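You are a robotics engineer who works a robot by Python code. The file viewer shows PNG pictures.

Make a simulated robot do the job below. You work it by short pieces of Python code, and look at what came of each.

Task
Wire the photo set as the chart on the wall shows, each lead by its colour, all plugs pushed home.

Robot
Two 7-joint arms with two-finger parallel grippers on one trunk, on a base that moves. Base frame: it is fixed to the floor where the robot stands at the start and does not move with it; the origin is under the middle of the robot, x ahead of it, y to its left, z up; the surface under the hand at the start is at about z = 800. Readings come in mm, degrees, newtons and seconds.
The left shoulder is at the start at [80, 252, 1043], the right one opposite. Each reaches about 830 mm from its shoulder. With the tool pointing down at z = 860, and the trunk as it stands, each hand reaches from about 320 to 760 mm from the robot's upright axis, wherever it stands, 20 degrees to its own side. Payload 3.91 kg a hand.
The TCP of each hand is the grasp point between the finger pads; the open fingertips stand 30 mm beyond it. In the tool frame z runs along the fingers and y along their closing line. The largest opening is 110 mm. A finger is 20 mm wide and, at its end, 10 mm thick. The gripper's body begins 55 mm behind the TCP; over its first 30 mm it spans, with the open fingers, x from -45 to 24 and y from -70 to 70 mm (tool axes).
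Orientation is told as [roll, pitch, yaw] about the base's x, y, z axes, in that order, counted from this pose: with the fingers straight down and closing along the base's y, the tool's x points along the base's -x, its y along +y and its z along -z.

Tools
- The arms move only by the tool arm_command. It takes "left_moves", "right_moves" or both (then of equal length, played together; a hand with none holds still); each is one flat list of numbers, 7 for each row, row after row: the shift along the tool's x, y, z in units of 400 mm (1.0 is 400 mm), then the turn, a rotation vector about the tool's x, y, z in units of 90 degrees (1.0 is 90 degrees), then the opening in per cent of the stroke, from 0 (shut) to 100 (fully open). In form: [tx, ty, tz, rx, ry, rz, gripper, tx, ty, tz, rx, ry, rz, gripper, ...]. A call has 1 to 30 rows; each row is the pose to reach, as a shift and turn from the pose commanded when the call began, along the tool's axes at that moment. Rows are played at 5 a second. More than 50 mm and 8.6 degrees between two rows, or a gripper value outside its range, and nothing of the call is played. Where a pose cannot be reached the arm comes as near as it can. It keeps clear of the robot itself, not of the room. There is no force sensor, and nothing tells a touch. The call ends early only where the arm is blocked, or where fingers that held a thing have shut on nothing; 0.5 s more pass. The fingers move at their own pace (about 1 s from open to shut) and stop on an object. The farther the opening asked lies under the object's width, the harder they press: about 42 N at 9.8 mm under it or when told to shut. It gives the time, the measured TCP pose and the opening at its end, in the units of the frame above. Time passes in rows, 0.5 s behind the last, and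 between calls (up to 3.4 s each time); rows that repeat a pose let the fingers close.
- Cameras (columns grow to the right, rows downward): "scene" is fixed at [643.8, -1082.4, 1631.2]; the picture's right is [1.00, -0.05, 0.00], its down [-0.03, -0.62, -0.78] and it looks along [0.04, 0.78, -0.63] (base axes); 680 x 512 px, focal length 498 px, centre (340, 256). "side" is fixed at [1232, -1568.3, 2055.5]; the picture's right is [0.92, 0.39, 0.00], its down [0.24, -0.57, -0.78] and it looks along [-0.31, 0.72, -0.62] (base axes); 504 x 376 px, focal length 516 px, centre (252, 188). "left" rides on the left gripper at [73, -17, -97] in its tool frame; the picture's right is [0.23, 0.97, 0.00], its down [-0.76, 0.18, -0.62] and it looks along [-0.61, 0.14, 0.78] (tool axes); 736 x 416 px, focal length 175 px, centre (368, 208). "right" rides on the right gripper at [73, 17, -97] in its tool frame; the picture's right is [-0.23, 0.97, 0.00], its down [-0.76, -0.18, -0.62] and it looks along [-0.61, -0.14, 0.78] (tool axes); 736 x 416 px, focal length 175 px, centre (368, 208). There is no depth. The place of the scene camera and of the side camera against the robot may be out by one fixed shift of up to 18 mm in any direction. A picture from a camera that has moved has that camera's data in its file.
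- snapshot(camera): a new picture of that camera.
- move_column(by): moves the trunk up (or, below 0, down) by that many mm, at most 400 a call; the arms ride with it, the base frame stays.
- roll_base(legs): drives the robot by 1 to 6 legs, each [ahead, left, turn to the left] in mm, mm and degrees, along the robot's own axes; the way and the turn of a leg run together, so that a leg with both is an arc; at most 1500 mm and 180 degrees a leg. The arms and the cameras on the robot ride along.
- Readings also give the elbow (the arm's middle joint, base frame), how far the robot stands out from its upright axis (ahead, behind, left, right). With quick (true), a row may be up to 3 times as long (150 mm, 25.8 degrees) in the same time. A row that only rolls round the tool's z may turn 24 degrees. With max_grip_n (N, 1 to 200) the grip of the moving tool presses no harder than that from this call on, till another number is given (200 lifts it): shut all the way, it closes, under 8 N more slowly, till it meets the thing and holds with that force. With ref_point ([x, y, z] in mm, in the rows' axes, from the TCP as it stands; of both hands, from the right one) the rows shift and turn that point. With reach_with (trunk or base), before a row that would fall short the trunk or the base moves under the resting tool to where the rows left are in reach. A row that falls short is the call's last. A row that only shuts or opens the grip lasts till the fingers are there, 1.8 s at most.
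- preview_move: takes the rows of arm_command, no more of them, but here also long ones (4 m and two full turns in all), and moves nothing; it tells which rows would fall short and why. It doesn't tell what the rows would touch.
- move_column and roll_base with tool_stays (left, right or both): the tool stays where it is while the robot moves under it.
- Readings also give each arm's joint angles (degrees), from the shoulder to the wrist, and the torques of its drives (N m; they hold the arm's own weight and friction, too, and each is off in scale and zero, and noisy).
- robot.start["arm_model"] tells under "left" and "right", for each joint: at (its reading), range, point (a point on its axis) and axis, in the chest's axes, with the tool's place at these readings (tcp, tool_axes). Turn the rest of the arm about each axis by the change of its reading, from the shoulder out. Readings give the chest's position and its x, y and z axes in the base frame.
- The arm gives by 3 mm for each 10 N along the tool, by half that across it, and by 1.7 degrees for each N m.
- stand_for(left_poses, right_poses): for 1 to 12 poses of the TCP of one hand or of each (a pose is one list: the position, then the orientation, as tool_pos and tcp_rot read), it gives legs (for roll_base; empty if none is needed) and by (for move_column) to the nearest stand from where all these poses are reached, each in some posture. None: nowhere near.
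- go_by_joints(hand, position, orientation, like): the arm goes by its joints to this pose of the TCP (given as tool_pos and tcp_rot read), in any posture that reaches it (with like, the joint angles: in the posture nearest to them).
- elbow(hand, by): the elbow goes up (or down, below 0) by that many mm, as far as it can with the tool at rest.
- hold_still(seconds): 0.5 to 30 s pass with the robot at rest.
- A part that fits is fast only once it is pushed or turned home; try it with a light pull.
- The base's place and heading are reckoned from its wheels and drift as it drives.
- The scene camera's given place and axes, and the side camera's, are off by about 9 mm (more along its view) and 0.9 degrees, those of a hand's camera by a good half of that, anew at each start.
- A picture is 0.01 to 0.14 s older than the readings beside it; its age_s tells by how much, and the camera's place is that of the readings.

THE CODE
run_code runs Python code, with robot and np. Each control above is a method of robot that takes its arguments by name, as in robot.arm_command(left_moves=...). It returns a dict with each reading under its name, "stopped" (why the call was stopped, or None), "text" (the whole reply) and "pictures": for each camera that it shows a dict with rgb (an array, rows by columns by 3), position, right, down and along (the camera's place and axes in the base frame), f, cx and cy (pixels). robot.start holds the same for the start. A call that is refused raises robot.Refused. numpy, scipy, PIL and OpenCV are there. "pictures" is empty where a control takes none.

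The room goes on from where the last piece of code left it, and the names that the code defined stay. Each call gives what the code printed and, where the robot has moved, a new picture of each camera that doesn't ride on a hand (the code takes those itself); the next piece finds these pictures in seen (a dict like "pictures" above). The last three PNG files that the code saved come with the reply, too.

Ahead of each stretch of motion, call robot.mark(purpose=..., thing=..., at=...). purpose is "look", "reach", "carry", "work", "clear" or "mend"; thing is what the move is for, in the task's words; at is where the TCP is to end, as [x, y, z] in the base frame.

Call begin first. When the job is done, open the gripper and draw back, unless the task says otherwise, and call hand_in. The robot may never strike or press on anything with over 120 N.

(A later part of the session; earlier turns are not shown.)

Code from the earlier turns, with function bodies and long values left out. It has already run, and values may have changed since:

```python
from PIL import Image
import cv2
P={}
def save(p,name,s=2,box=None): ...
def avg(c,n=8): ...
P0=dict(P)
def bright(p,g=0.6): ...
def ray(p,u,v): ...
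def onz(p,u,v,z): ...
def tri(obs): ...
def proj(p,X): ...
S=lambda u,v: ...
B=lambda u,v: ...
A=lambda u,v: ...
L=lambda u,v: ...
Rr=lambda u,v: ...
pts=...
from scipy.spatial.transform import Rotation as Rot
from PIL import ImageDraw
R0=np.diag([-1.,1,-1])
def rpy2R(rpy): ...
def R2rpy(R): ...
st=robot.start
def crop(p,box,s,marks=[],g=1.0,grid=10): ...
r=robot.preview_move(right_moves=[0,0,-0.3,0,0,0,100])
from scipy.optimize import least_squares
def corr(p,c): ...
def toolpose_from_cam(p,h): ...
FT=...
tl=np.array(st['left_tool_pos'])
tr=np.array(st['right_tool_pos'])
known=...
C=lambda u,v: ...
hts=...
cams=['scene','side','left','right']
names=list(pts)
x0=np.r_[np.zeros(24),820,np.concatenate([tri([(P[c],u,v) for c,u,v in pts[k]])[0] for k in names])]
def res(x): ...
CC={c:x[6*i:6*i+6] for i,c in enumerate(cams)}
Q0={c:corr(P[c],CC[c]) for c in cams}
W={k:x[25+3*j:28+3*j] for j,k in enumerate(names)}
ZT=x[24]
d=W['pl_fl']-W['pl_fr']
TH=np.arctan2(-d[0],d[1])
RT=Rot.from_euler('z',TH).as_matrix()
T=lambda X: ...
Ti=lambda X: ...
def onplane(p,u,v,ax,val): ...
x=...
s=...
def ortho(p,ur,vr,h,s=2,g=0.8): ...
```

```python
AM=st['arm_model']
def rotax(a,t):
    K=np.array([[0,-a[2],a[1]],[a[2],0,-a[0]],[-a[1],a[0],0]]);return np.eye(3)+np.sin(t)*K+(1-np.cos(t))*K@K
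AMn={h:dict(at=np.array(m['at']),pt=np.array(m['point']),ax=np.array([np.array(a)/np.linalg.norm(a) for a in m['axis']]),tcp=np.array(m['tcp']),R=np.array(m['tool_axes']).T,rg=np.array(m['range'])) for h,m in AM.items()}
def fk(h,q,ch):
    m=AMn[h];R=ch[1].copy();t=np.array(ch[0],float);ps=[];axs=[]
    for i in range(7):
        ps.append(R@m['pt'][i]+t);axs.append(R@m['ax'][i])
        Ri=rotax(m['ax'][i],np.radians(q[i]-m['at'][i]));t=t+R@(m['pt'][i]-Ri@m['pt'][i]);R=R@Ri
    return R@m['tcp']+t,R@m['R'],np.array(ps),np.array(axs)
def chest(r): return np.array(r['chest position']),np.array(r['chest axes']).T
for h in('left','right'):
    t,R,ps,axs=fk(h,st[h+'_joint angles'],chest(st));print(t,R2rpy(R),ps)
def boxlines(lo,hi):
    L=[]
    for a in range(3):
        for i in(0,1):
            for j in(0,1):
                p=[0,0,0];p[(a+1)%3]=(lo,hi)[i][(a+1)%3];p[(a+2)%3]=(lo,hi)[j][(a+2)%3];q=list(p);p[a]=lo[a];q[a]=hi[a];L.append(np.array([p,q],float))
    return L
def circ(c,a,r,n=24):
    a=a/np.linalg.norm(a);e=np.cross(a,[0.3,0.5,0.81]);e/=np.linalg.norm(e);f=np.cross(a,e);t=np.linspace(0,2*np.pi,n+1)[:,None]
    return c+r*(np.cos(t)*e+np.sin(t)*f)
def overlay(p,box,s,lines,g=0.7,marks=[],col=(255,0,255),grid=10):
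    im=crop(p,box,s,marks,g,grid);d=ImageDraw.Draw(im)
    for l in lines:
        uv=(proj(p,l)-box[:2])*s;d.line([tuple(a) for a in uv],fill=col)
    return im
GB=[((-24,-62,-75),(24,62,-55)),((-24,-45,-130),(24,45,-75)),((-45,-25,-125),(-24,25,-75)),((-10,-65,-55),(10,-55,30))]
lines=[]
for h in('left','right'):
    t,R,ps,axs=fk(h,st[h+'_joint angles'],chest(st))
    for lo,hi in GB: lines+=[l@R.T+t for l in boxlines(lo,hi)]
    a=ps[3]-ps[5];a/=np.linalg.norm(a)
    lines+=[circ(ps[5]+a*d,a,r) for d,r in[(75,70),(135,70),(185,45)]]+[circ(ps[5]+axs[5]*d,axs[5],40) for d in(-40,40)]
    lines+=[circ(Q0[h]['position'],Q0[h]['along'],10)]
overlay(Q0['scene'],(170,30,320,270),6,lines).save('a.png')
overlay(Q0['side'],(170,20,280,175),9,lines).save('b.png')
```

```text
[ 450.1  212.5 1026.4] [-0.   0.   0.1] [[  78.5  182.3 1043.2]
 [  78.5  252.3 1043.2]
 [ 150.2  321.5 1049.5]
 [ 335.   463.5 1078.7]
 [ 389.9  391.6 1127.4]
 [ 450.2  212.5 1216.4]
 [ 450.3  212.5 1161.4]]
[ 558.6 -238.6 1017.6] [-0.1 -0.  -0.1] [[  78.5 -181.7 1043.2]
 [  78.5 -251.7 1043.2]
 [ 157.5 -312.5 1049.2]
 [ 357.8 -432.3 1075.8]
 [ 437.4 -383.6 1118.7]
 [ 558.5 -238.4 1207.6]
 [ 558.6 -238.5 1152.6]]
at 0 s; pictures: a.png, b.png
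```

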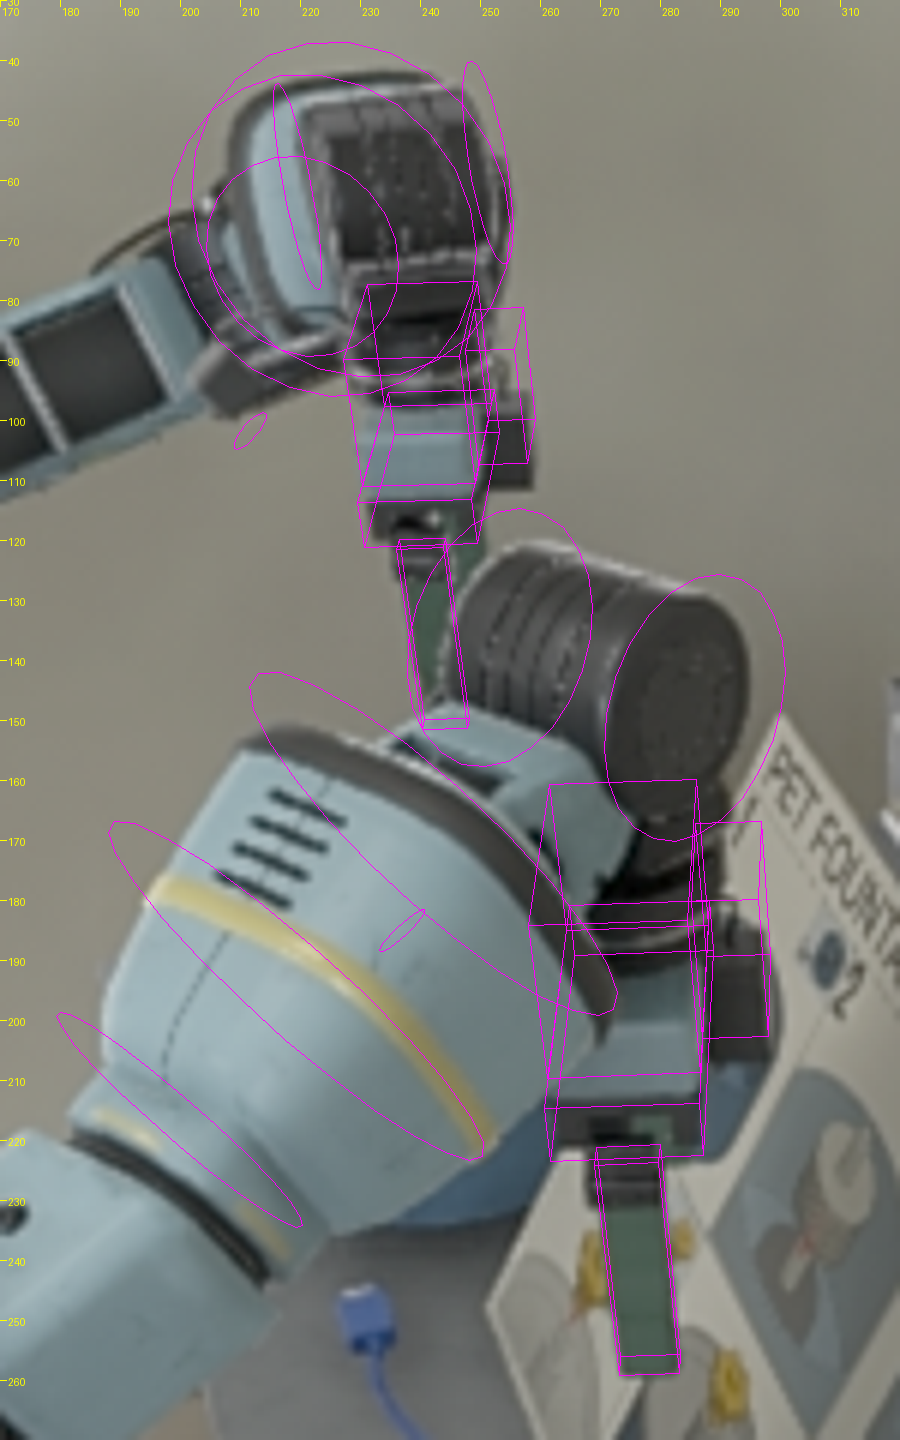

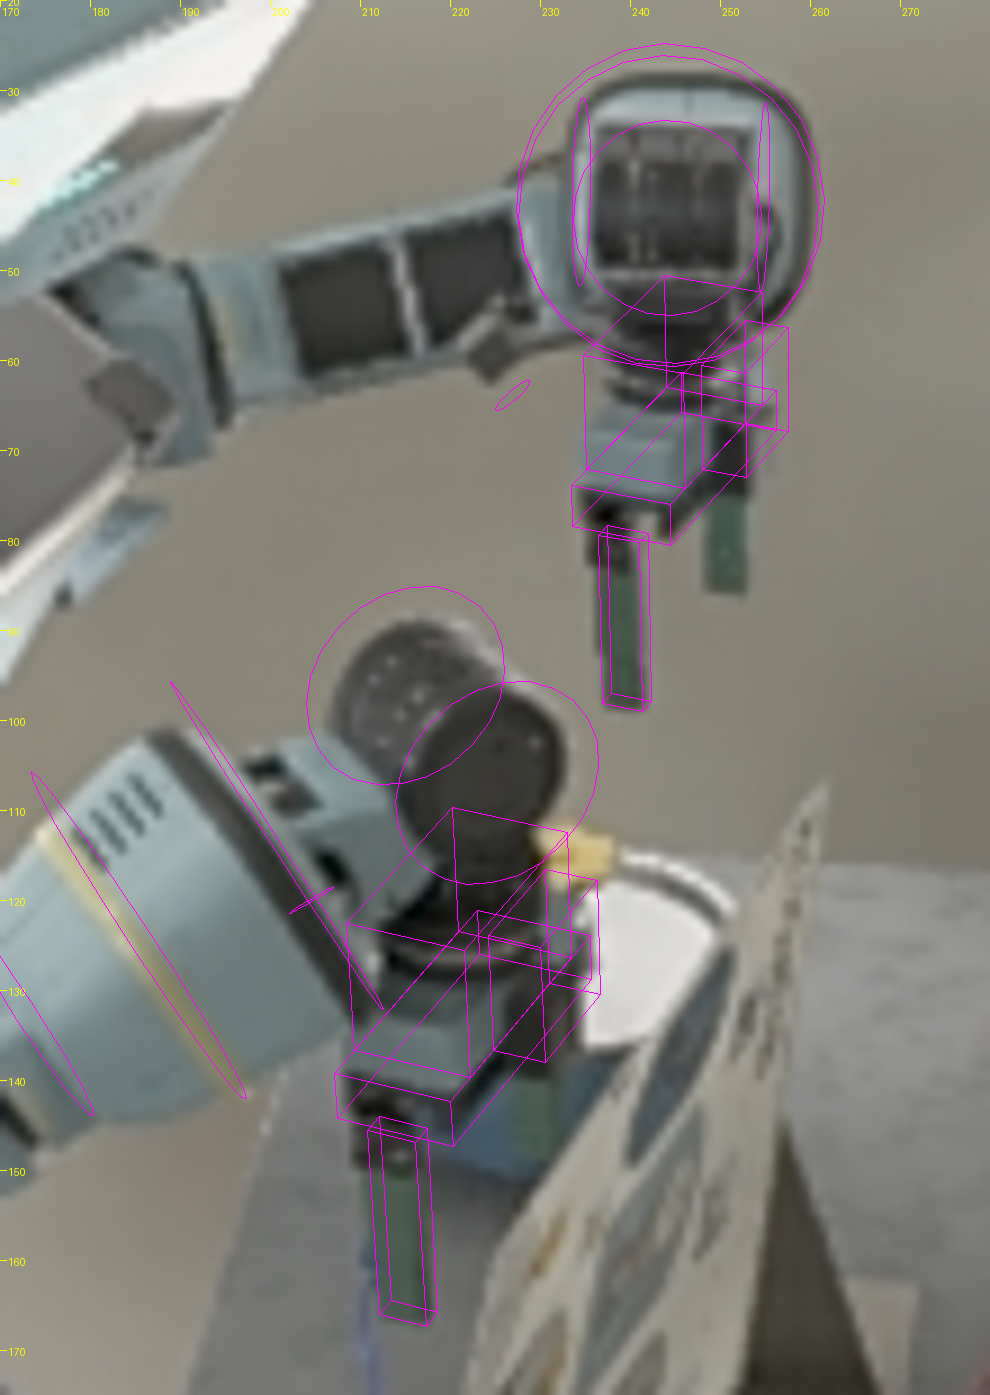

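```python
def Rz(a): return rotax([0,0,1],np.radians(a))
def Ry(a): return rotax([0,1,0],np.radians(a))
def Rx(a): return rotax([1,0,0],np.radians(a))
def TR(yaw,back=0,left=0):
    # tool orientation in table frame; top of tool leans back (to -u) and left (+v)
    return Ry(-back)@Rx(-left)@Rz(yaw)@R0
def jac(h,q,ch):
    t,R,ps,axs=fk(h,q,ch);J=np.vstack([np.cross(axs,t-ps).T/300,axs.T]);return t,R,ps,axs,J
def swivel(h,ps):
    s,e,w=ps[1],ps[3],ps[5];a=(w-s)/np.linalg.norm(w-s);up=np.array([0,0,1.])-a*a[2];up/=np.linalg.norm(up);out=np.cross(up,a)*(1 if h=='left' else -1)
    return np.degrees(np.arctan2((e-s)@up,(e-s)@out))
def ik(h,t,R,ch,q0,sw=None,it=60):
    q=np.array(q0,float)
    for i in range(it):
        t1,R1,ps,axs,J=jac(h,q,ch);e=np.r_[(t-t1)/300,Rot.from_matrix(R@R1.T).as_rotvec()]
        if sw is not None:
            s0=swivel(h,ps);g=np.zeros(7)
            for k in range(4):
                p2=ps.copy();p2[k:]+=np.cross(axs[k],ps[k:]-ps[k])*1e-4;g[k]=np.radians(swivel(h,p2)-s0)/1e-4
            J=np.vstack([J,g]);e=np.r_[e,np.radians(sw-s0)]
        if np.linalg.norm(e)<3e-4:break
        dq=J.T@np.linalg.solve(J@J.T+1e-4*np.eye(len(e)),e);m=np.abs(dq).max()
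        q+=np.degrees(dq*min(1,0.25/m))
    return q,np.linalg.norm(e)
def boxpts(lo,hi,d=12):
    g=[np.linspace(a,b,max(2,int((b-a)/d)+1)) for a,b in zip(lo,hi)];X=np.stack(np.meshgrid(*g,indexing='ij'),-1).reshape(-1,3)
    return X[((X==np.array(lo))|(X==np.array(hi))).any(1)]
def handpts(h,gap):
    g=gap/2;sg=1 if h=='right' else -1
    return {'rail':boxpts((-24,-62,-85),(24,62,-55)),'box':boxpts((-45,-32,-95),(-24,32,-70),8),'neck':boxpts((-27,-27,-160),(27,27,-95)),'cam':boxpts((68,17*sg-22,-138),(95,17*sg+22,-100)),
     'fing':np.vstack([boxpts((-10,-g-10,0),(10,g+10,30),10),boxpts((-11,-g-16,-55),(11,g+16,0),10)])}
def sdbox(X,lo,hi):
    c=(np.array(lo)+hi)/2;d=np.abs(X-c)-(np.array(hi)-lo)/2;return np.linalg.norm(np.maximum(d,0),axis=-1)+np.minimum(d.max(-1),0)
def sdslab(X,a,b,v0,v1,th):
    a=np.array(a,float);d=np.array(b)-a;Ln=np.linalg.norm(d);d/=Ln;Y=X[:,[0,2]]-a
    return sdbox(np.c_[Y@d,X[:,1],Y@[-d[1],d[0]]],(0,v0,-th),(Ln,v1,th))
def sdcyl(r,z,R,z0,z1):
    d=np.c_[r-R,np.abs(z-(z0+z1)/2)-(z1-z0)/2];return np.linalg.norm(np.maximum(d,0),axis=1)+np.minimum(d.max(1),0)
OB={'board':lambda X:sdslab(X,(434,2),(586,260),-580,-161,3),'strut':lambda X:sdslab(X,(612,2),(552,200),-498,-242,2),
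'dev':lambda X:sdbox(X,(737,-605,0),(835,190,93)),'lampK':lambda X:sdbox(X,(767,88,120),(789,192,223)),'lampF':lambda X:sdbox(X,(767,-243,120),(789,-140,224)),
'camb':lambda X:sdbox(X,(777,-405,90),(823,-285,169)),'lens':lambda X:sdcyl(np.hypot(X[:,1]+345,X[:,2]-129),X[:,0],28,736,780),'mon':lambda X:sdbox(X,(764,-595,90),(787,-464,192)),
'bowl':lambda X:sdcyl(np.hypot(X[:,0]-445,X[:,1]+14),X[:,2],90,0,80),'knob':lambda X:sdcyl(np.hypot(X[:,0]-445,X[:,1]+14),X[:,2],30,0,138),'wall':lambda X:912-X[:,0]}
def armpts(h,q,ch,gap=30):
    t,R,ps,axs=fk(h,q,ch);D={k:v@R.T+t for k,v in handpts(h,gap).items()}
    a=ps[3]-ps[5];a/=np.linalg.norm(a)
    D['wrist']=np.vstack([circ(ps[5]+axs[5]*d,axs[5],34,16) for d in(-34,-17,0,17,34)])
    D['fore']=np.vstack([circ(ps[5]+a*d,a,r,32) for d,r in[(30,38),(45,42),(60,42),(72,55),(75,68),(90,69),(105,69),(120,69),(135,68),(150,65),(165,58),(185,48),(210,45),(240,45),(270,60),(300,65),(330,60)]])
    b=ps[1]-ps[3];D['upper']=np.vstack([circ(ps[3]+b*s,b,55,16) for s in np.linspace(0,1,14)])
    return D
def clear(h,q,ch,gap=30,parts=None,n=2):
    D=armpts(h,q,ch,gap);o=[]
    for k,X in D.items():
        if parts and k not in parts: continue
        for m,f in OB.items(): o.append((int(round(f(X).min())),k,m))
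    return sorted(o)[:n]
def margin(h,q): rg=AMn[h]['rg'];return np.minimum(q-rg[:,0],rg[:,1]-q)
def chguess(u,v,hd,by):
    f=(210-by)/210;return np.array([u,v,0])+Rz(hd)@[62*f,0,1054+by-ZT],Rz(hd)@Ry(33.4*f)
def chT(r): c=chest(r);return T(c[0]),RT.T@c[1]
def tcp_for(plug,R,z=24): return np.array(plug,float)-R[:,2]*z
K={'redL':('left',(657,40,6),TR(90)),'redR':('right',(674,-458,6),TR(-90)),'KEY':('left',(700,139,48),TR(0)),'B':('right',(700,-26,48),TR(0)),
'yelL':('left',(714,-45,7),TR(90,15)),'yelR':('right',(700,-545,7),TR(-90,5)),'DS':('left',(700,-91,48),TR(0)),'CS':('right',(695,-308,48),TR(0,0,15)),'A':('left',(700,38,48),TR(0)),'FILL':('right',(700,-191,48),TR(0))}
for stn in[(220,-150,0,130),(170,-150,0,200)]:
    ch=chguess(*stn);print(stn)
    for k,(h,p,R) in K.items():
        q=AMn[h]['at']
        for sw in(20,45,70):
            q,e=ik(h,tcp_for(p,R),R,ch,q,sw);print(k,sw,q.round(0),round(e,3),int(margin(h,q).min()),clear(h,q,ch,parts=['wrist','fore','upper'],n=1))
```

```text
(220, -150, 0, 130)
redL 20 [ 104.   38. -120.  107.   81.  -62.  161.] 0.0 10 [(83, 'fore', 'lampK')]
redL 45 [ 120.   25. -144.  107.   95.  -41.  162.] 0.0 2 [(85, 'wrist', 'lampK')]
redL 70 [ 129.    7. -163.  107.  119.  -21.  150.] 0.0 -15 [(85, 'wrist', 'lampK')]
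redR 20 [ 104.   53. -119.  104.  -97.   62.  -38.] 0.0 27 [(-3, 'fore', 'board')]
redR 45 [ 123.   40. -150.  104.  -82.   42.  -38.] 0.0 -2 [(-3, 'fore', 'board')]
redR 70 [ 130.   22. -170.  103.  -55.   23.  -52.] 0.0 -23 [(-3, 'fore', 'board')]
KEY 20 [ 109.   49. -119.  101.   90.  -65.   51.] 0.0 27 [(30, 'wrist', 'lampK')]
KEY 45 [ 127.   36. -149.  101.  107.  -46.   47.] 0.0 -1 [(30, 'wrist', 'lampK')]
KEY 70 [ 135.   19. -169.  101.  136.  -28.   30.] 0.0 -21 [(33, 'wrist', 'lampK')]
B 20 [ 102.  -15. -113.   58.  -78.   70. -109.] 0.0 8 [(12, 'fore', 'board')]
B 45 [ 112.  -21. -132.   58.  -54.   59. -114.] 0.0 2 [(25, 'fore', 'board')]
B 70 [ 120.  -30. -151.   58.  -26.   50. -126.] 0.0 -6 [(36, 'fore', 'board')]
yelL 20 [ 102.   24. -119.  101.   66.  -60.  177.] 0.0 -5 [(79, 'fore', 'lampK')]
yelL 45 [ 117.   12. -140.  101.   76.  -41.  186.] 0.0 -13 [(91, 'fore', 'lampK')]
yelL 70 [ 127.   -4. -158.  101.   86.  -21.  191.] 0.0 -19 [(95, 'fore', 'board')]
yelR 20 [ 103.   62. -118.   97.  -97.   58.  -52.] 0.0 29 [(-3, 'fore', 'board')]
yelR 45 [ 125.   49. -153.   97.  -81.   39.  -52.] 0.0 -6 [(-1, 'fore', 'board')]
yelR 70 [ 131.   31. -175.   97.  -52.   21.  -68.] 0.0 -27 [(0, 'fore', 'board')]
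DS 20 [ 106.   16. -115.   91.   93.  -66.   73.] 0.0 32 [(46, 'wrist', 'lampF')]
DS 45 [ 120.    6. -136.   91.  113.  -48.   68.] 0.0 11 [(47, 'wrist', 'lampF')]
DS 70 [ 130.   -8. -154.   91.  143.  -33.   51.] 0.0 -7 [(55, 'wrist', 'lampF')]
CS 20 [ 106.   23. -116.   96.  -94.   79. -107.] 0.0 30 [(8, 'fore', 'board')]
CS 45 [ 121.   12. -138.   96.  -77.   60. -108.] 0.0 8 [(24, 'fore', 'board')]
CS 70 [ 131.   -3. -157.   96.  -55.   43. -118.] 0.0 -9 [(30, 'fore', 'board')]
A 20 [ 108.   36. -117.  100.   90.  -65.   64.] 0.0 29 [(49, 'wrist', 'lampK')]
A 45 [ 124.   24. -142.  100.  107.  -46.   60.] 0.0 4 [(50, 'wrist', 'lampK')]
A 70 [ 133.    7. -162.  100.  137.  -29.   43.] 0.0 -14 [(49, 'wrist', 'lampK')]
FILL 20 [ 106.   14. -115.   89.  -86.   66. -106.] 0.0 32 [(18, 'fore', 'board')]
FILL 45 [ 120.    4. -135.   89.  -66.   49. -111.] 0.0 11 [(30, 'fore', 'board')]
FILL 70 [ 130.  -10. -153.   89.  -36.   35. -128.] 0.0 -6 [(29, 'wrist', 'lampF')]
(170, -150, 0, 200)
redL 20 [  82.   29. -117.   82.   85.  -58.  147.] 0.0 25 [(84, 'wrist', 'lampK')]
redL 45 [  95.   19. -142.   82.  104.  -41.  145.] 0.0 5 [(84, 'wrist', 'lampK')]
redL 70 [ 102.    5. -163.   82.  136.  -26.  130.] 0.0 -15 [(76, 'wrist', 'lampK')]
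redR 20 [  79.   41. -113.   77.  -93.   58.  -51.] 0.0 34 [(-3, 'fore', 'board')]
redR 45 [  94.   32. -142.   77.  -72.   42.  -53.] 0.0 5 [(-2, 'fore', 'board')]
redR 70 [ 102.   18. -165.   77.  -40.   29.  -69.] 0.0 -17 [(-3, 'fore', 'board')]
KEY 20 [  85.   38. -114.   76.   92.  -62.   39.] 0.0 33 [(31, 'wrist', 'lampK')]
KEY 45 [  99.   29. -142.   76.  114.  -46.   34.] 0.0 5 [(32, 'wrist', 'lampK')]
KEY 70 [ 106.   16. -165.   76.  145.  -34.   19.] 0.0 -17 [(36, 'wrist', 'lampK')]
B 20 [  80.  -30. -172.   10.  -19.   66. -136.] 1.257 -25 [(-1, 'fore', 'board')]
B 45 [  69.  -24. -412.   19.  215.   77. -132.] 1.762 -264 [(7, 'fore', 'board')]
B 70 [  85.  -33. -547.   24.  361.   61. -138.] 2.922 -400 [(5, 'fore', 'board')]
yelL 20 [  81.   16. -118.   75.   70.  -52.  162.] 0.0 9 [(95, 'wrist', 'board')]
yelL 45 [  93.    7. -141.   75.   86.  -36.  167.] 0.0 5 [(95, 'wrist', 'board')]
yelL 70 [ 100.   -6. -161.   75.  110.  -21.  162.] 0.0 -14 [(85, 'fore', 'board')]
yelR 20 [  77.   47. -109.   70.  -92.   54.  -64.] 0.0 38 [(-2, 'fore', 'board')]
yelR 45 [  92.   39. -140.   70.  -70.   40.  -67.] 0.0 6 [(-3, 'fore', 'board')]
yelR 70 [ 100.   27. -165.   70.  -36.   28.  -83.] 0.0 -18 [(0, 'fore', 'board')]
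DS 20 [  85.    8. -116.   64.   96.  -63.   56.] 0.0 30 [(53, 'wrist', 'lampF')]
DS 45 [  95.    0. -138.   64.  119.  -50.   51.] 0.0 8 [(55, 'wrist', 'lampF')]
DS 70 [ 101.  -11. -159.   64.  150.  -40.   38.] 0.0 -12 [(58, 'wrist', 'lampF')]
CS 20 [  85.   15. -116.   70.  -96.   74. -121.] 0.0 31 [(-2, 'fore', 'board')]
CS 45 [  96.    6. -139.   70.  -75.   60. -122.] 0.0 8 [(10, 'fore', 'board')]
CS 70 [ 103.   -5. -160.   70.  -49.   47. -131.] 0.0 -12 [(16, 'fore', 'board')]
A 20 [  85.   26. -115.   75.   92.  -62.   49.] 0.0 31 [(50, 'wrist', 'lampK')]
A 45 [  98.   17. -140.   75.  114.  -47.   45.] 0.0 6 [(49, 'wrist', 'lampK')]
A 70 [ 105.    5. -162.   75.  145.  -34.   30.] 0.0 -14 [(46, 'wrist', 'lampK')]
FILL 20 [  84.    5. -116.   61.  -84.   63. -124.] 0.0 28 [(1, 'fore', 'board')]
FILL 45 [  94.   -2. -138.   61.  -59.   51. -129.] 0.0 9 [(15, 'fore', 'board')]
FILL 70 [ 100.  -13. -159.   61.  -29.   42. -142.] 0.0 -11 [(19, 'fore', 'board')]
at 0 s; pictures: none, as the robot has not moved
```

```python
def ony(p,u,v,y):
    o,d=ray(p,u,v);return o+d*(y-o[1])/d[1]
c0=chest(st)
lines=[l@c0[1].T+c0[0] for l in boxlines((-120,-180,-250),(120,180,100))]
overlay(Q0['side'],(50,0,250,300),5,lines,grid=20).save('a.png')
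overlay(Q0['scene'],(0,0,220,400),4,lines,grid=20).save('b.png')
for n,u,v,y in[('hip',4,323,-170),('knee',141,383,-160),('ankle',125,448,-150),('pelv',55,312,-150),('pelv2',68,272,-150),('head',178,8,130),('head2',66,135,-130)]:
    X=ony(Q0['scene'],u,v,y);print(n,X,c0[1].T@(X-c0[0]))
qL=np.array([104,38,-120,107,-99,62,-19.]);qR=np.array([121,12,-138,96,-77,60,-108.])
for u,by in[(270,40),(250,90),(230,130),(200,170)]:
  for k,(h,p,R,v) in {'CS':('right',(692,-308,48),TR(0,0,15),-60),'VID':('left',(690,-380,48),TR(0,11),-520),'INP':('right',(692,-565,48),TR(0),-520),'redR':('right',(665,0,6),TR(-90),-60)}.items():
    ch=chguess(u,v,0,by);o=[]
    for sw in(30,45):
        q,e=ik(h,tcp_for(p,R),R,ch,qL if h=='left' else qR,sw);o+=[q.round(0),clear(h,q,ch,parts=['wrist','fore','upper'],n=1)]
    print(u,by,k,*o)
```

```text
hip [-150.6 -170.   708.8] [  12.5 -170.3 -405.3]
knee [ 113.8 -160.   433. ] [ 385.  -160.3 -490.3]
ankle [ -29.5 -150.    82.1] [ 458.3 -150.3 -862.1]
pelv [ -29.9 -150.   720. ] [ 107.2 -150.3 -329.6]
pelv2 [  46.  -150.   848.8] [  99.8 -150.3 -180.3]
head [ 352.6  130.  1353.6] [ 78.2 129.7 410. ]
head2 [ 149.  -130.  1183.8] [   1.6 -130.3  156.1]
270 40 CS [ 146.   39. -130.  123.  -85.   75. -105.] [(12, 'fore', 'board')] [ 157.   30. -144.  123.  -78.   62. -107.] [(21, 'fore', 'board')]
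270 40 VID [ 145.   32. -126.  129.  -95.   61.  -86.] [(0, 'fore', 'board')] [ 156.   23. -138.  129.  -90.   47.  -86.] [(8, 'fore', 'board')]
270 40 INP [ 139.   16. -118.  111.  -76.   63.  -94.] [(53, 'wrist', 'mon')] [ 150.   10. -130.  111.  -65.   51.  -99.] [(52, 'wrist', 'mon')]
270 40 redR [ 133.   -2. -116.  100.  -78.   61.    5.] [(22, 'fore', 'board')] [ 142.   -8. -126.  100.  -66.   50.    1.] [(29, 'fore', 'board')]
250 90 CS [ 129.   36. -130.  114.  -91.   73. -107.] [(13, 'fore', 'board')] [ 139.   27. -144.  114.  -83.   60. -108.] [(22, 'fore', 'board')]
250 90 VID [ 129.   30. -128.  120. -101.   57.  -89.] [(0, 'fore', 'board')] [ 139.   21. -140.  120.  -96.   44.  -86.] [(10, 'fore', 'board')]
250 90 INP [ 125.   14. -122.  103.  -80.   60.  -98.] [(52, 'fore', 'board')] [ 134.    7. -133.  103.  -69.   49. -102.] [(51, 'fore', 'board')]
250 90 redR [ 118.   -4. -121.   91.  -80.   59.   -1.] [(18, 'fore', 'board')] [ 127.  -10. -131.   91.  -67.   48.   -4.] [(29, 'fore', 'board')]
230 130 CS [ 115.   33. -129.  104.  -93.   70. -111.] [(11, 'fore', 'board')] [ 124.   25. -143.  104.  -84.   58. -111.] [(20, 'fore', 'board')]
230 130 VID [ 116.   28. -128.  111. -103.   55.  -92.] [(0, 'fore', 'board')] [ 125.   19. -141.  111.  -98.   42.  -89.] [(10, 'fore', 'board')]
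230 130 INP [ 113.   12. -124.   94.  -81.   58. -103.] [(45, 'fore', 'board')] [ 121.    5. -135.   94.  -69.   47. -107.] [(45, 'fore', 'board')]
230 130 redR [ 106.   -6. -124.   81.  -80.   57.   -7.] [(12, 'fore', 'board')] [ 114.  -12. -134.   81.  -66.   47.  -11.] [(25, 'fore', 'board')]
200 170 CS [ 101.   29. -128.   91.  -93.   68. -117.] [(5, 'fore', 'board')] [ 110.   22. -142.   91.  -83.   57. -118.] [(15, 'fore', 'board')]
200 170 VID [ 103.   24. -128.   99. -103.   52. -100.] [(0, 'fore', 'board')] [ 111.   17. -141.   99.  -95.   40.  -97.] [(7, 'fore', 'board')]
200 170 INP [ 100.    8. -125.   80.  -79.   57. -112.] [(33, 'fore', 'board')] [ 107.    2. -137.   80.  -66.   48. -116.] [(34, 'fore', 'board')]
200 170 redR [  93.   -9. -126.   66.  -77.   56.  -18.] [(8, 'fore', 'board')] [  99.  -14. -138.   66.  -62.   48.  -22.] [(22, 'fore', 'board')]
at 0 s; pictures: a.png, b.png
```

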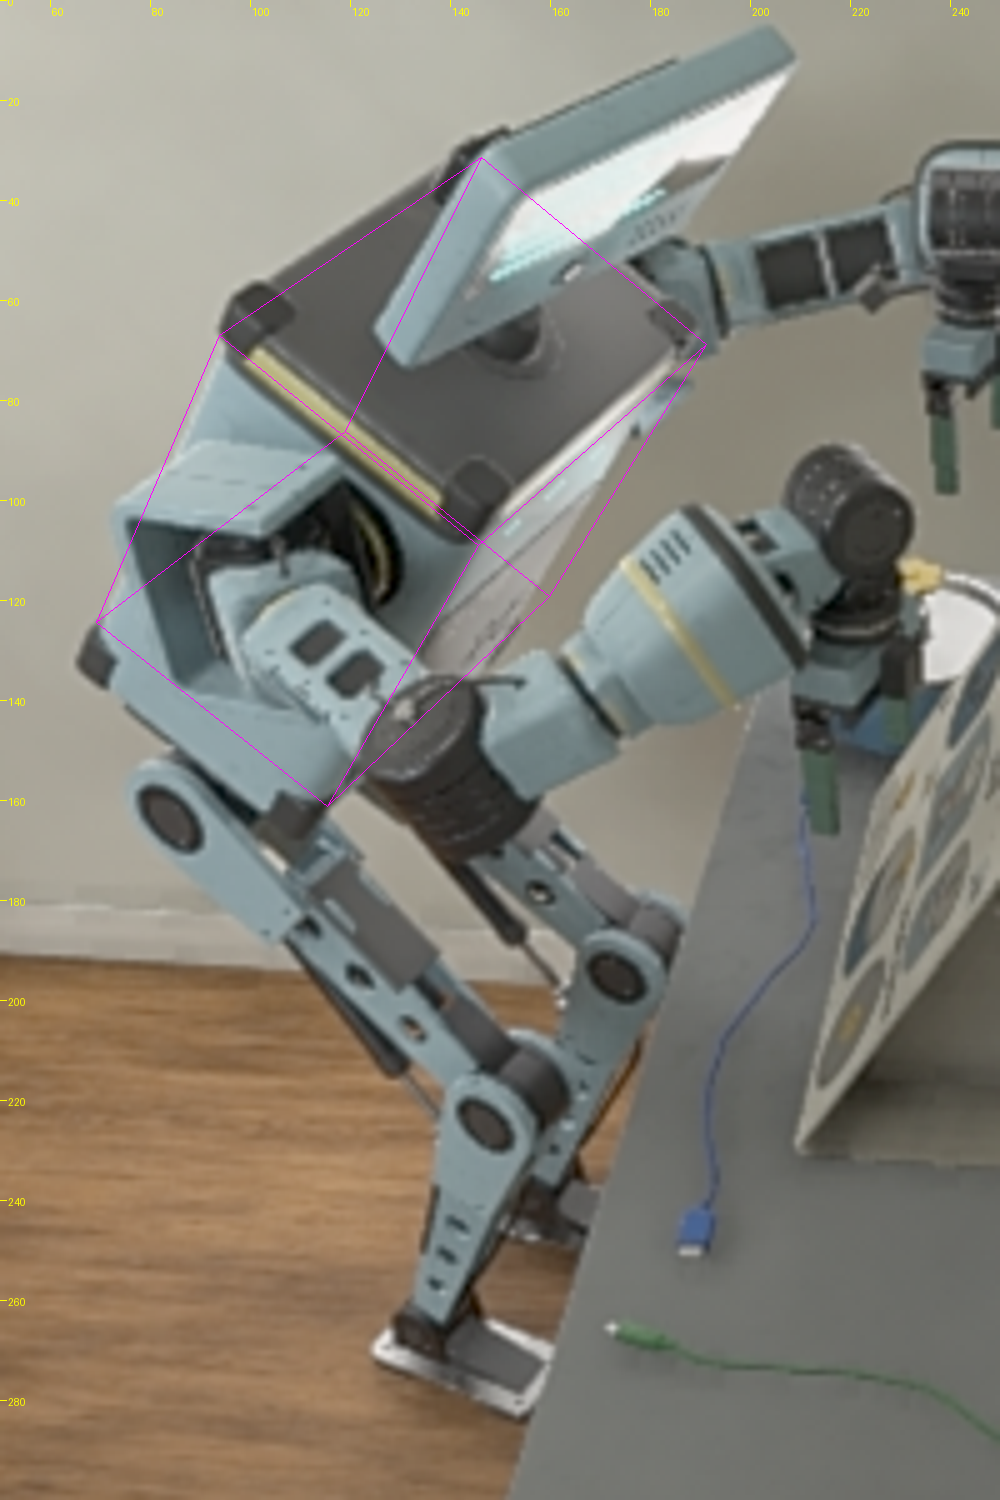

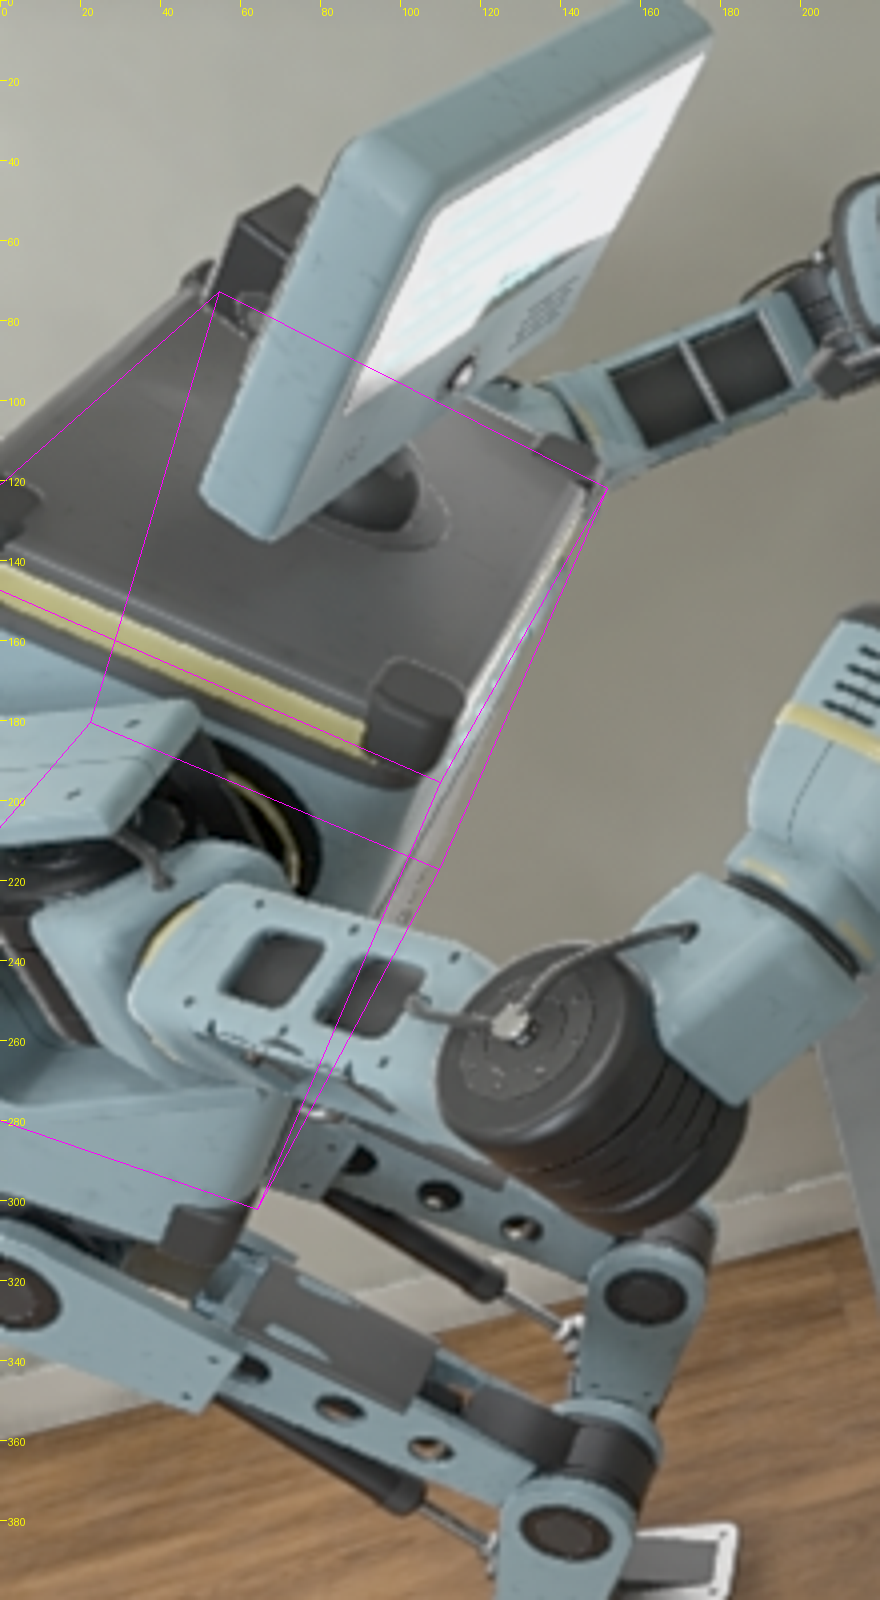

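```python
ST=st
def show(r,hands=('left','right')):
    global ST;ST=r
    print('t',r['time'],'stopped',r['stopped'],'base',r['robot x, y, heading'],'trunk',r['trunk travel left (down, up)'],'chest',chT(r)[0],'pitch',round(np.degrees(np.arcsin(-chest(r)[1][2,0])),1))
    for h in hands:
        q=np.array(r[h+'_joint angles']);ps=fk(h,q,chT(r))[2]
        print(' ',h,T(r[h+'_tool_pos']),R2rpy(RT.T@rpy2R(r[h+'_tcp_rot'])),'gap',r[h+'_finger_gap'],'q',q.round(0),'sw',round(swivel(h,ps)),clear(h,q,chT(r),r[h+'_finger_gap']))
robot.mark(purpose='reach',thing='red lead',at=[452,212,1137])
r=robot.move_column(by=110);show(r);print(r['text'])
```

```text
t 1.9 stopped None base [-1.8, 0.3, -0.2] trunk [-415.0, 100.0] chest [ 40.9 -13.  360.9] pitch 25.2
  left [494.9  69.1 333. ] [  0.    0.1 -17.1] gap 110.1 q [ 120.   42.  -66.  107.  103. -115.   68.] sw -15 [(166, 'fing', 'knob'), (194, 'fing', 'board')]
  right [ 463.7 -393.7  324.8] [ -0.    0.1 -17.2] gap 110.0 q [ 120.   35.  -68.   81.  -90.  115. -134.] sw -17 [(93, 'fing', 'board'), (110, 'fing', 'strut')]
time: 1.9
left_tool_pos: [452.1, 212.9, 1134.4]
left_tcp_rot: [0.0, 0.1, 0.2]
left_finger_gap: 110.1
left_joint angles: [120.2, 42.4, -65.8, 106.7, 102.6, -115.1, 68.0]
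left_joint torques: [13.88, -1.29, 8.14, -1.96, -0.02, 0.07, 0.06]
left_elbow: [323.2, 454.5, 1188.4]
right_tool_pos: [559.7, -238.3, 1126.2]
right_tcp_rot: [0.0, 0.1, 0.1]
right_finger_gap: 110.0
right_joint angles: [119.5, 34.9, -67.9, 80.7, -90.3, 114.9, -133.6]
right_joint torques: [19.78, -1.75, 7.07, 0.32, 0.09, 0.14, 0.05]
right_elbow: [346.9, -421.9, 1187.5]
trunk travel left (down, up): [-415.0, 100.0]
robot x, y, heading: [-1.8, 0.3, -0.2]
stands out: [614.0, 284.0, 532.0, 498.0]
chest position: [42.9, -0.3, 1162.3]
chest axes: [[0.9049, 0.0, -0.4255], [0.0, 1.0, 0.0], [0.4255, 0.0, 0.9049]]
at 2 s; pictures: scene, side
```

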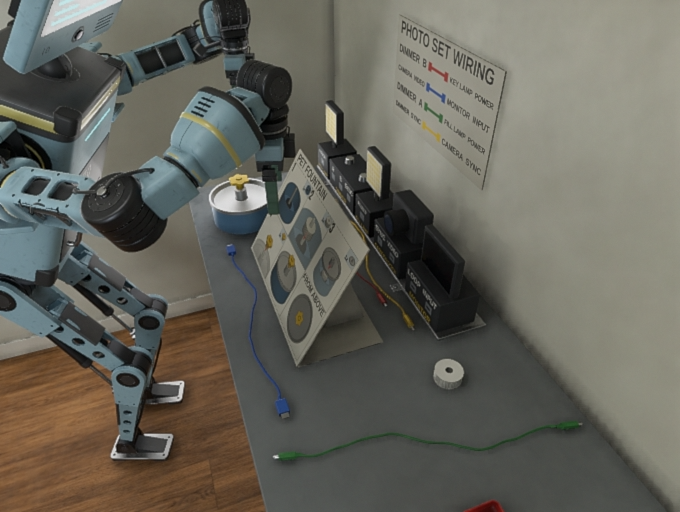

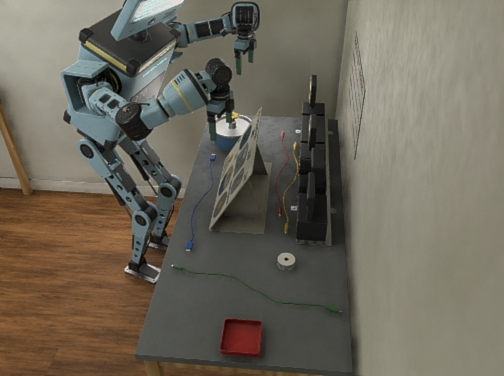

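```python
LOG=[];STANCE=0
for h in('left','right'): LOG.append(dict(h=h,p=P0[h],st=st,stance=0,tag='start'))
def shot(h,tag,n=6):
    p=avg(h,n);LOG.append(dict(h=h,p=p,st=ST,stance=STANCE,tag=tag));return corr(p,CC[h])
a=shot('left','up');b=shot('right','up')
Image.fromarray(np.vstack([a['rgb'],b['rgb']])).resize((1472,1664),Image.BICUBIC).save('a.png')
P1={c:corr(avg(c),CC[c]) for c in('scene','side')}
lines=[Ti(circ(np.array([445,-14,h]),np.array([0,0,1.]),88)) for h in(0,75)]
overlay(P1['scene'],(180,150,300,270),8,lines).save('b.png')
def chguess(u,v,hd): return np.array([u,v,0])+Rz(hd)@[44,0,361],Rz(hd)@Ry(25.2)
K={'redL':('left',(657,40,6),TR(90)),'drag':('left',(600,500,30),TR(90)),'redR':('right',(655,0,6),TR(-90)),'KEY':('left',(700,139,48),TR(0)),'B':('right',(700,-26,48),TR(0)),
'yelL':('left',(714,-45,7),TR(90,15)),'DS':('left',(700,-91,48),TR(0)),'CS':('right',(695,-308,48),TR(0,0,15)),'A':('left',(700,38,48),TR(0)),'FILL':('right',(700,-191,48),TR(0)),'redR0':('right',(674,-458,6),TR(-90)),'yelR0':('right',(700,-545,7),TR(-90,10))}
for stn in[(265,-50,0),(265,-150,0)]:
    ch=chguess(*stn);print(stn)
    for k,(h,p,R) in K.items():
        o=[]
        for sw in(20,40):
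            q,e=ik(h,tcp_for(p,R),R,ch,qL if h=='left' else qR,sw);o+=[q.round(0),int(margin(h,q).min()),clear(h,q,ch,parts=['wrist','fore','upper'],n=1)]
        print(k,*o,clear(h,q,ch,parts=['rail','box','cam','fing'],n=1))
```

```text
(265, -50, 0)
redL [ 119.   24. -119.  116.  -99.   64.    3.] 27 [(51, 'fore', 'lampK')] [ 133.   14. -135.  116.  -90.   46.    5.] 11 [(59, 'fore', 'lampK')] [(18, 'rail', 'dev')]
drag [ 249.   82. -248.  110.  -93.   65.  -77.] -101 [(266, 'upper', 'knob')] [ 197.   71. -210.  110.  -81.   48.  -78.] -63 [(271, 'upper', 'knob')] [(244, 'cam', 'dev')]
redR [ 118.    1. -116.   98.  -91.   64.    7.] 23 [(16, 'fore', 'board')] [ 130.   -7. -129.   98.  -78.   49.    5.] 15 [(32, 'fore', 'board')] [(20, 'rail', 'dev')]
KEY [ 126.   41. -120.  116.  -93.   66. -106.] 27 [(31, 'wrist', 'lampK')] [ 141.   30. -140.  116.  -83.   49. -107.] 6 [(31, 'wrist', 'lampK')] [(22, 'box', 'lampK')]
B [ 121.    6. -113.   96.  -86.   68.  -92.] 29 [(41, 'fore', 'board')] [ 134.   -1. -127.   96.  -71.   53.  -95.] 19 [(55, 'fore', 'board')] [(26, 'fing', 'dev')]
yelL [ 118.    9. -117.  105. -111.   66.   14.] 29 [(51, 'fore', 'lampK')] [ 130.    1. -131.  105. -103.   50.   19.] 15 [(68, 'fore', 'lampK')] [(-3, 'fing', 'dev')]
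DS [ 121.    3. -112.   93.  -85.   68.  -92.] 26 [(43, 'wrist', 'lampF')] [ 133.   -4. -127.   93.  -70.   53.  -96.] 19 [(43, 'wrist', 'lampF')] [(26, 'fing', 'dev')]
CS [ 125.   43. -121.  118.  -99.   80. -105.] 26 [(10, 'fore', 'board')] [ 141.   32. -142.  118.  -90.   63. -104.] 5 [(27, 'fore', 'board')] [(7, 'box', 'lens')]
A [ 123.   24. -116.  110.  -90.   67.  -96.] 31 [(45, 'fore', 'lampK')] [ 137.   16. -133.  110.  -79.   50.  -98.] 14 [(45, 'wrist', 'lampK')] [(26, 'fing', 'dev')]
FILL [ 125.   33. -118.  114.  -92.   66. -101.] 29 [(26, 'fore', 'board')] [ 139.   23. -136.  114.  -81.   49. -102.] 10 [(31, 'wrist', 'lampF')] [(22, 'box', 'lampF')]
redR0 [ 128.   73. -130.  113.  -98.   64.  -49.] 17 [(-2, 'fore', 'board')] [ 151.   60. -162.  113.  -88.   46.  -48.] -15 [(-3, 'fore', 'board')] [(1, 'rail', 'dev')]
yelR0 [ 135.   82. -137.  105.  -99.   55.  -64.] 10 [(-3, 'fore', 'board')] [ 160.   67. -173.  105.  -89.   38.  -62.] -26 [(-2, 'fore', 'board')] [(2, 'rail', 'dev')]
(265, -150, 0)
redL [ 121.   42. -123.  123. -103.   64.   -8.] 21 [(66, 'fore', 'lampK')] [ 136.   31. -143.  123.  -96.   46.   -4.] 4 [(70, 'fore', 'lampK')] [(18, 'rail', 'dev')]
drag [ 80.  97. -78.  90. -86.  67. -97.] 48 [(204, 'upper', 'knob')] [ 199.   74. -213.   90.  -70.   52. -100.] -66 [(208, 'upper', 'knob')] [(244, 'cam', 'dev')]
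redR [ 115.  -16. -114.   78.  -84.   66.    3.] 6 [(7, 'fore', 'board')] [ 126.  -22. -127.   78.  -67.   54.   -1.] 0 [(16, 'fore', 'board')] [(20, 'rail', 'dev')]
KEY [ 130.   56. -125.  117.  -93.   66. -121.] 22 [(29, 'wrist', 'lampK')] [ 147.   44. -150.  117.  -83.   49. -121.] -2 [(29, 'wrist', 'lampK')] [(22, 'box', 'lampK')]
B [ 119.  -11. -111.   77.  -81.   70.  -94.] 12 [(34, 'fore', 'board')] [ 130.  -16. -125.   77.  -64.   57.  -99.] 6 [(43, 'fore', 'board')] [(26, 'fing', 'dev')]
yelL [ 119.   27. -120.  117. -117.   65.    9.] 26 [(60, 'fore', 'lampK')] [ 133.   16. -137.  117. -112.   49.   18.] 10 [(74, 'fore', 'lampK')] [(-3, 'fing', 'dev')]
DS [ 123.   20. -115.  107.  -89.   67.  -94.] 32 [(43, 'wrist', 'lampF')] [ 136.   11. -131.  107.  -77.   50.  -97.] 15 [(43, 'wrist', 'lampF')] [(26, 'fing', 'dev')]
CS [ 123.   27. -117.  112.  -94.   81.  -96.] 30 [(26, 'fore', 'board')] [ 137.   17. -134.  112.  -83.   64.  -96.] 12 [(35, 'fore', 'board')] [(7, 'box', 'lens')]
A [ 126.   41. -120.  116.  -93.   66. -106.] 27 [(47, 'wrist', 'lampK')] [ 141.   30. -140.  116.  -83.   49. -107.] 6 [(47, 'wrist', 'lampK')] [(26, 'fing', 'dev')]
FILL [ 123.   17. -114.  105.  -89.   67.  -94.] 32 [(33, 'wrist', 'lampF')] [ 136.    9. -130.  105.  -76.   51.  -96.] 16 [(33, 'wrist', 'lampF')] [(22, 'box', 'lampF')]
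redR0 [ 123.   61. -125.  119. -101.   64.  -30.] 21 [(-1, 'fore', 'board')] [ 142.   48. -152.  119.  -93.   46.  -27.] -4 [(-3, 'fore', 'board')] [(1, 'rail', 'dev')]
yelR0 [ 128.   73. -130.  116. -108.   56.  -42.] 16 [(-3, 'fore', 'board')] [ 150.   59. -163.  116. -103.   40.  -35.] -15 [(-3, 'fore', 'board')] [(2, 'rail', 'dev')]
at 2 s; pictures: a.png, b.png
```

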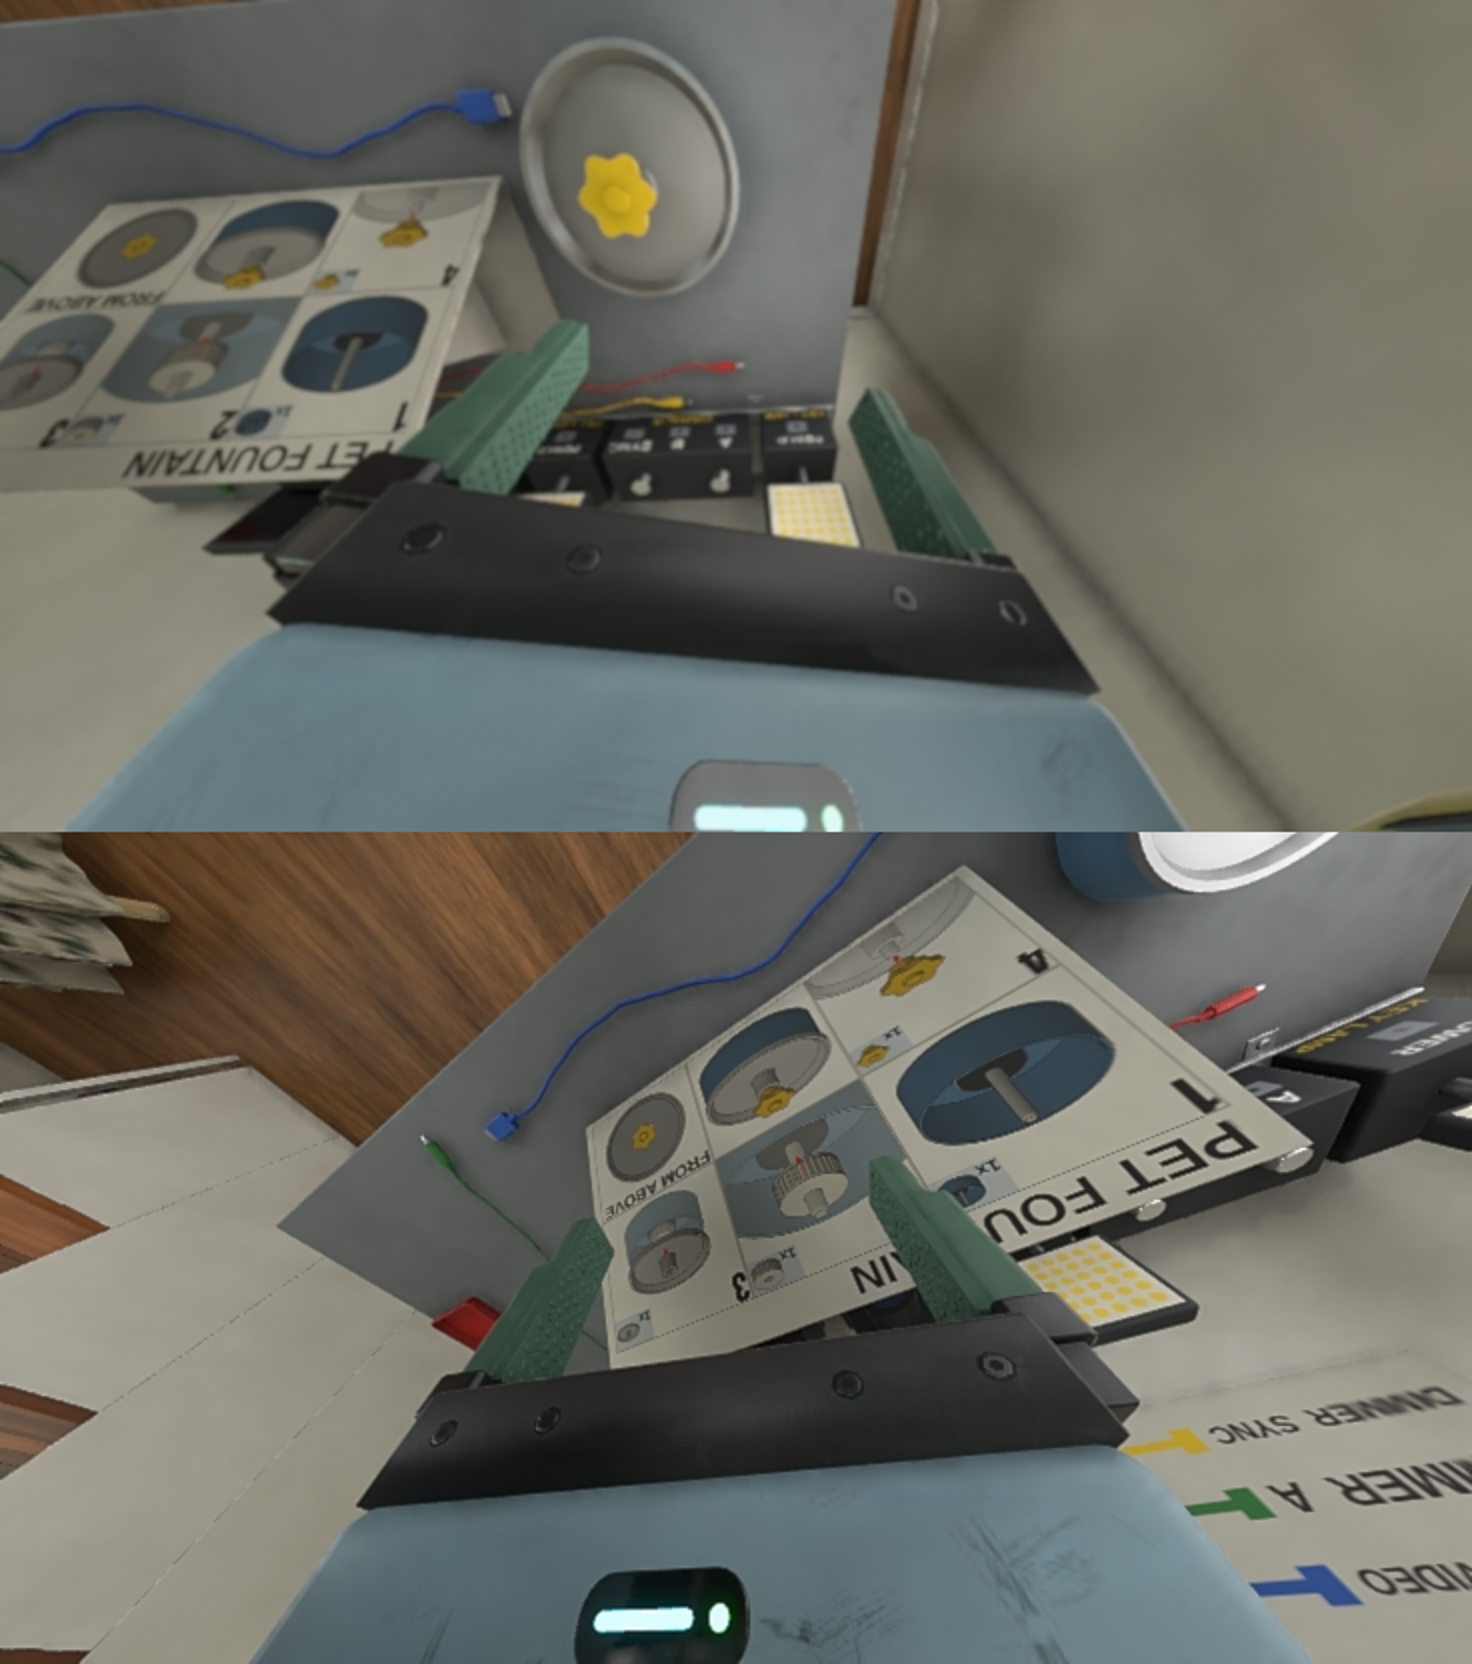

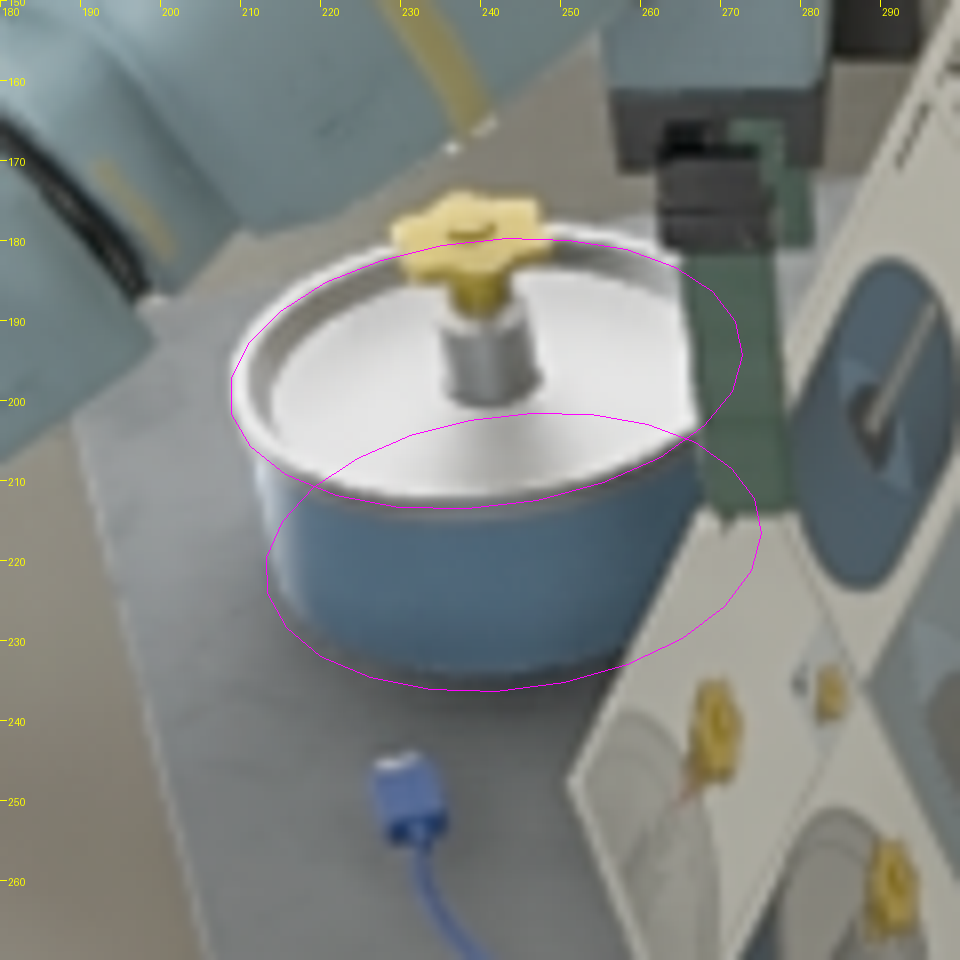

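```python
print('left wall',[onplane(a,u/2,v/2,2,-ZT) for u,v in[(920,5),(895,150),(869,303)]])
print('tab left',[onplane(a,u/2,v/2,2,0) for u,v in[(895,5),(870,200),(838,400)]])
print('right wall',[onplane(b,u/2,(v-832)/2,2,-ZT) for u,v in[(2,1092),(238,1056),(165,912),(130,990)]])
print('back wall',onplane(a,860/2,305/2,2,-ZT))
for k,o in {'chart_br':[S(1207,474),A(1124,499)],'chart_tr':[S(1267,178),('side',365.5,91)]}.items():
    x,e=tri([(Q0[c],u,v) for c,u,v in o]);print(k,T(x),e)
print('corner',onplane(Q0['scene'],333,50,0,915))
```

```text
left wall [array([ 198.3,  511.5, -801.4]), array([ 465.6,  511.9, -801.4]), array([ 898.5,  513.9, -801.4])]
tab left [array([341.4, 206.7,   0. ]), array([475.1, 209.9,   0. ]), array([729.3, 206.6,  -0. ])]
right wall [array([ -578.2, -2615.8,  -801.4]), array([ -219.5, -1800.3,  -801.4]), array([ -446.7, -1545.6,  -801.4]), array([ -443.4, -1853.1,  -801.4])]
back wall [ 903.9  483.2 -801.4]
chart_br [ 915.1 -441.9  236.4] [0.2 0.2]
chart_tr [ 916.6 -440.5  492.6] [0.6 0.6]
corner [915.  528.3 266. ]
at 2 s; pictures: none, as the robot has not moved
```

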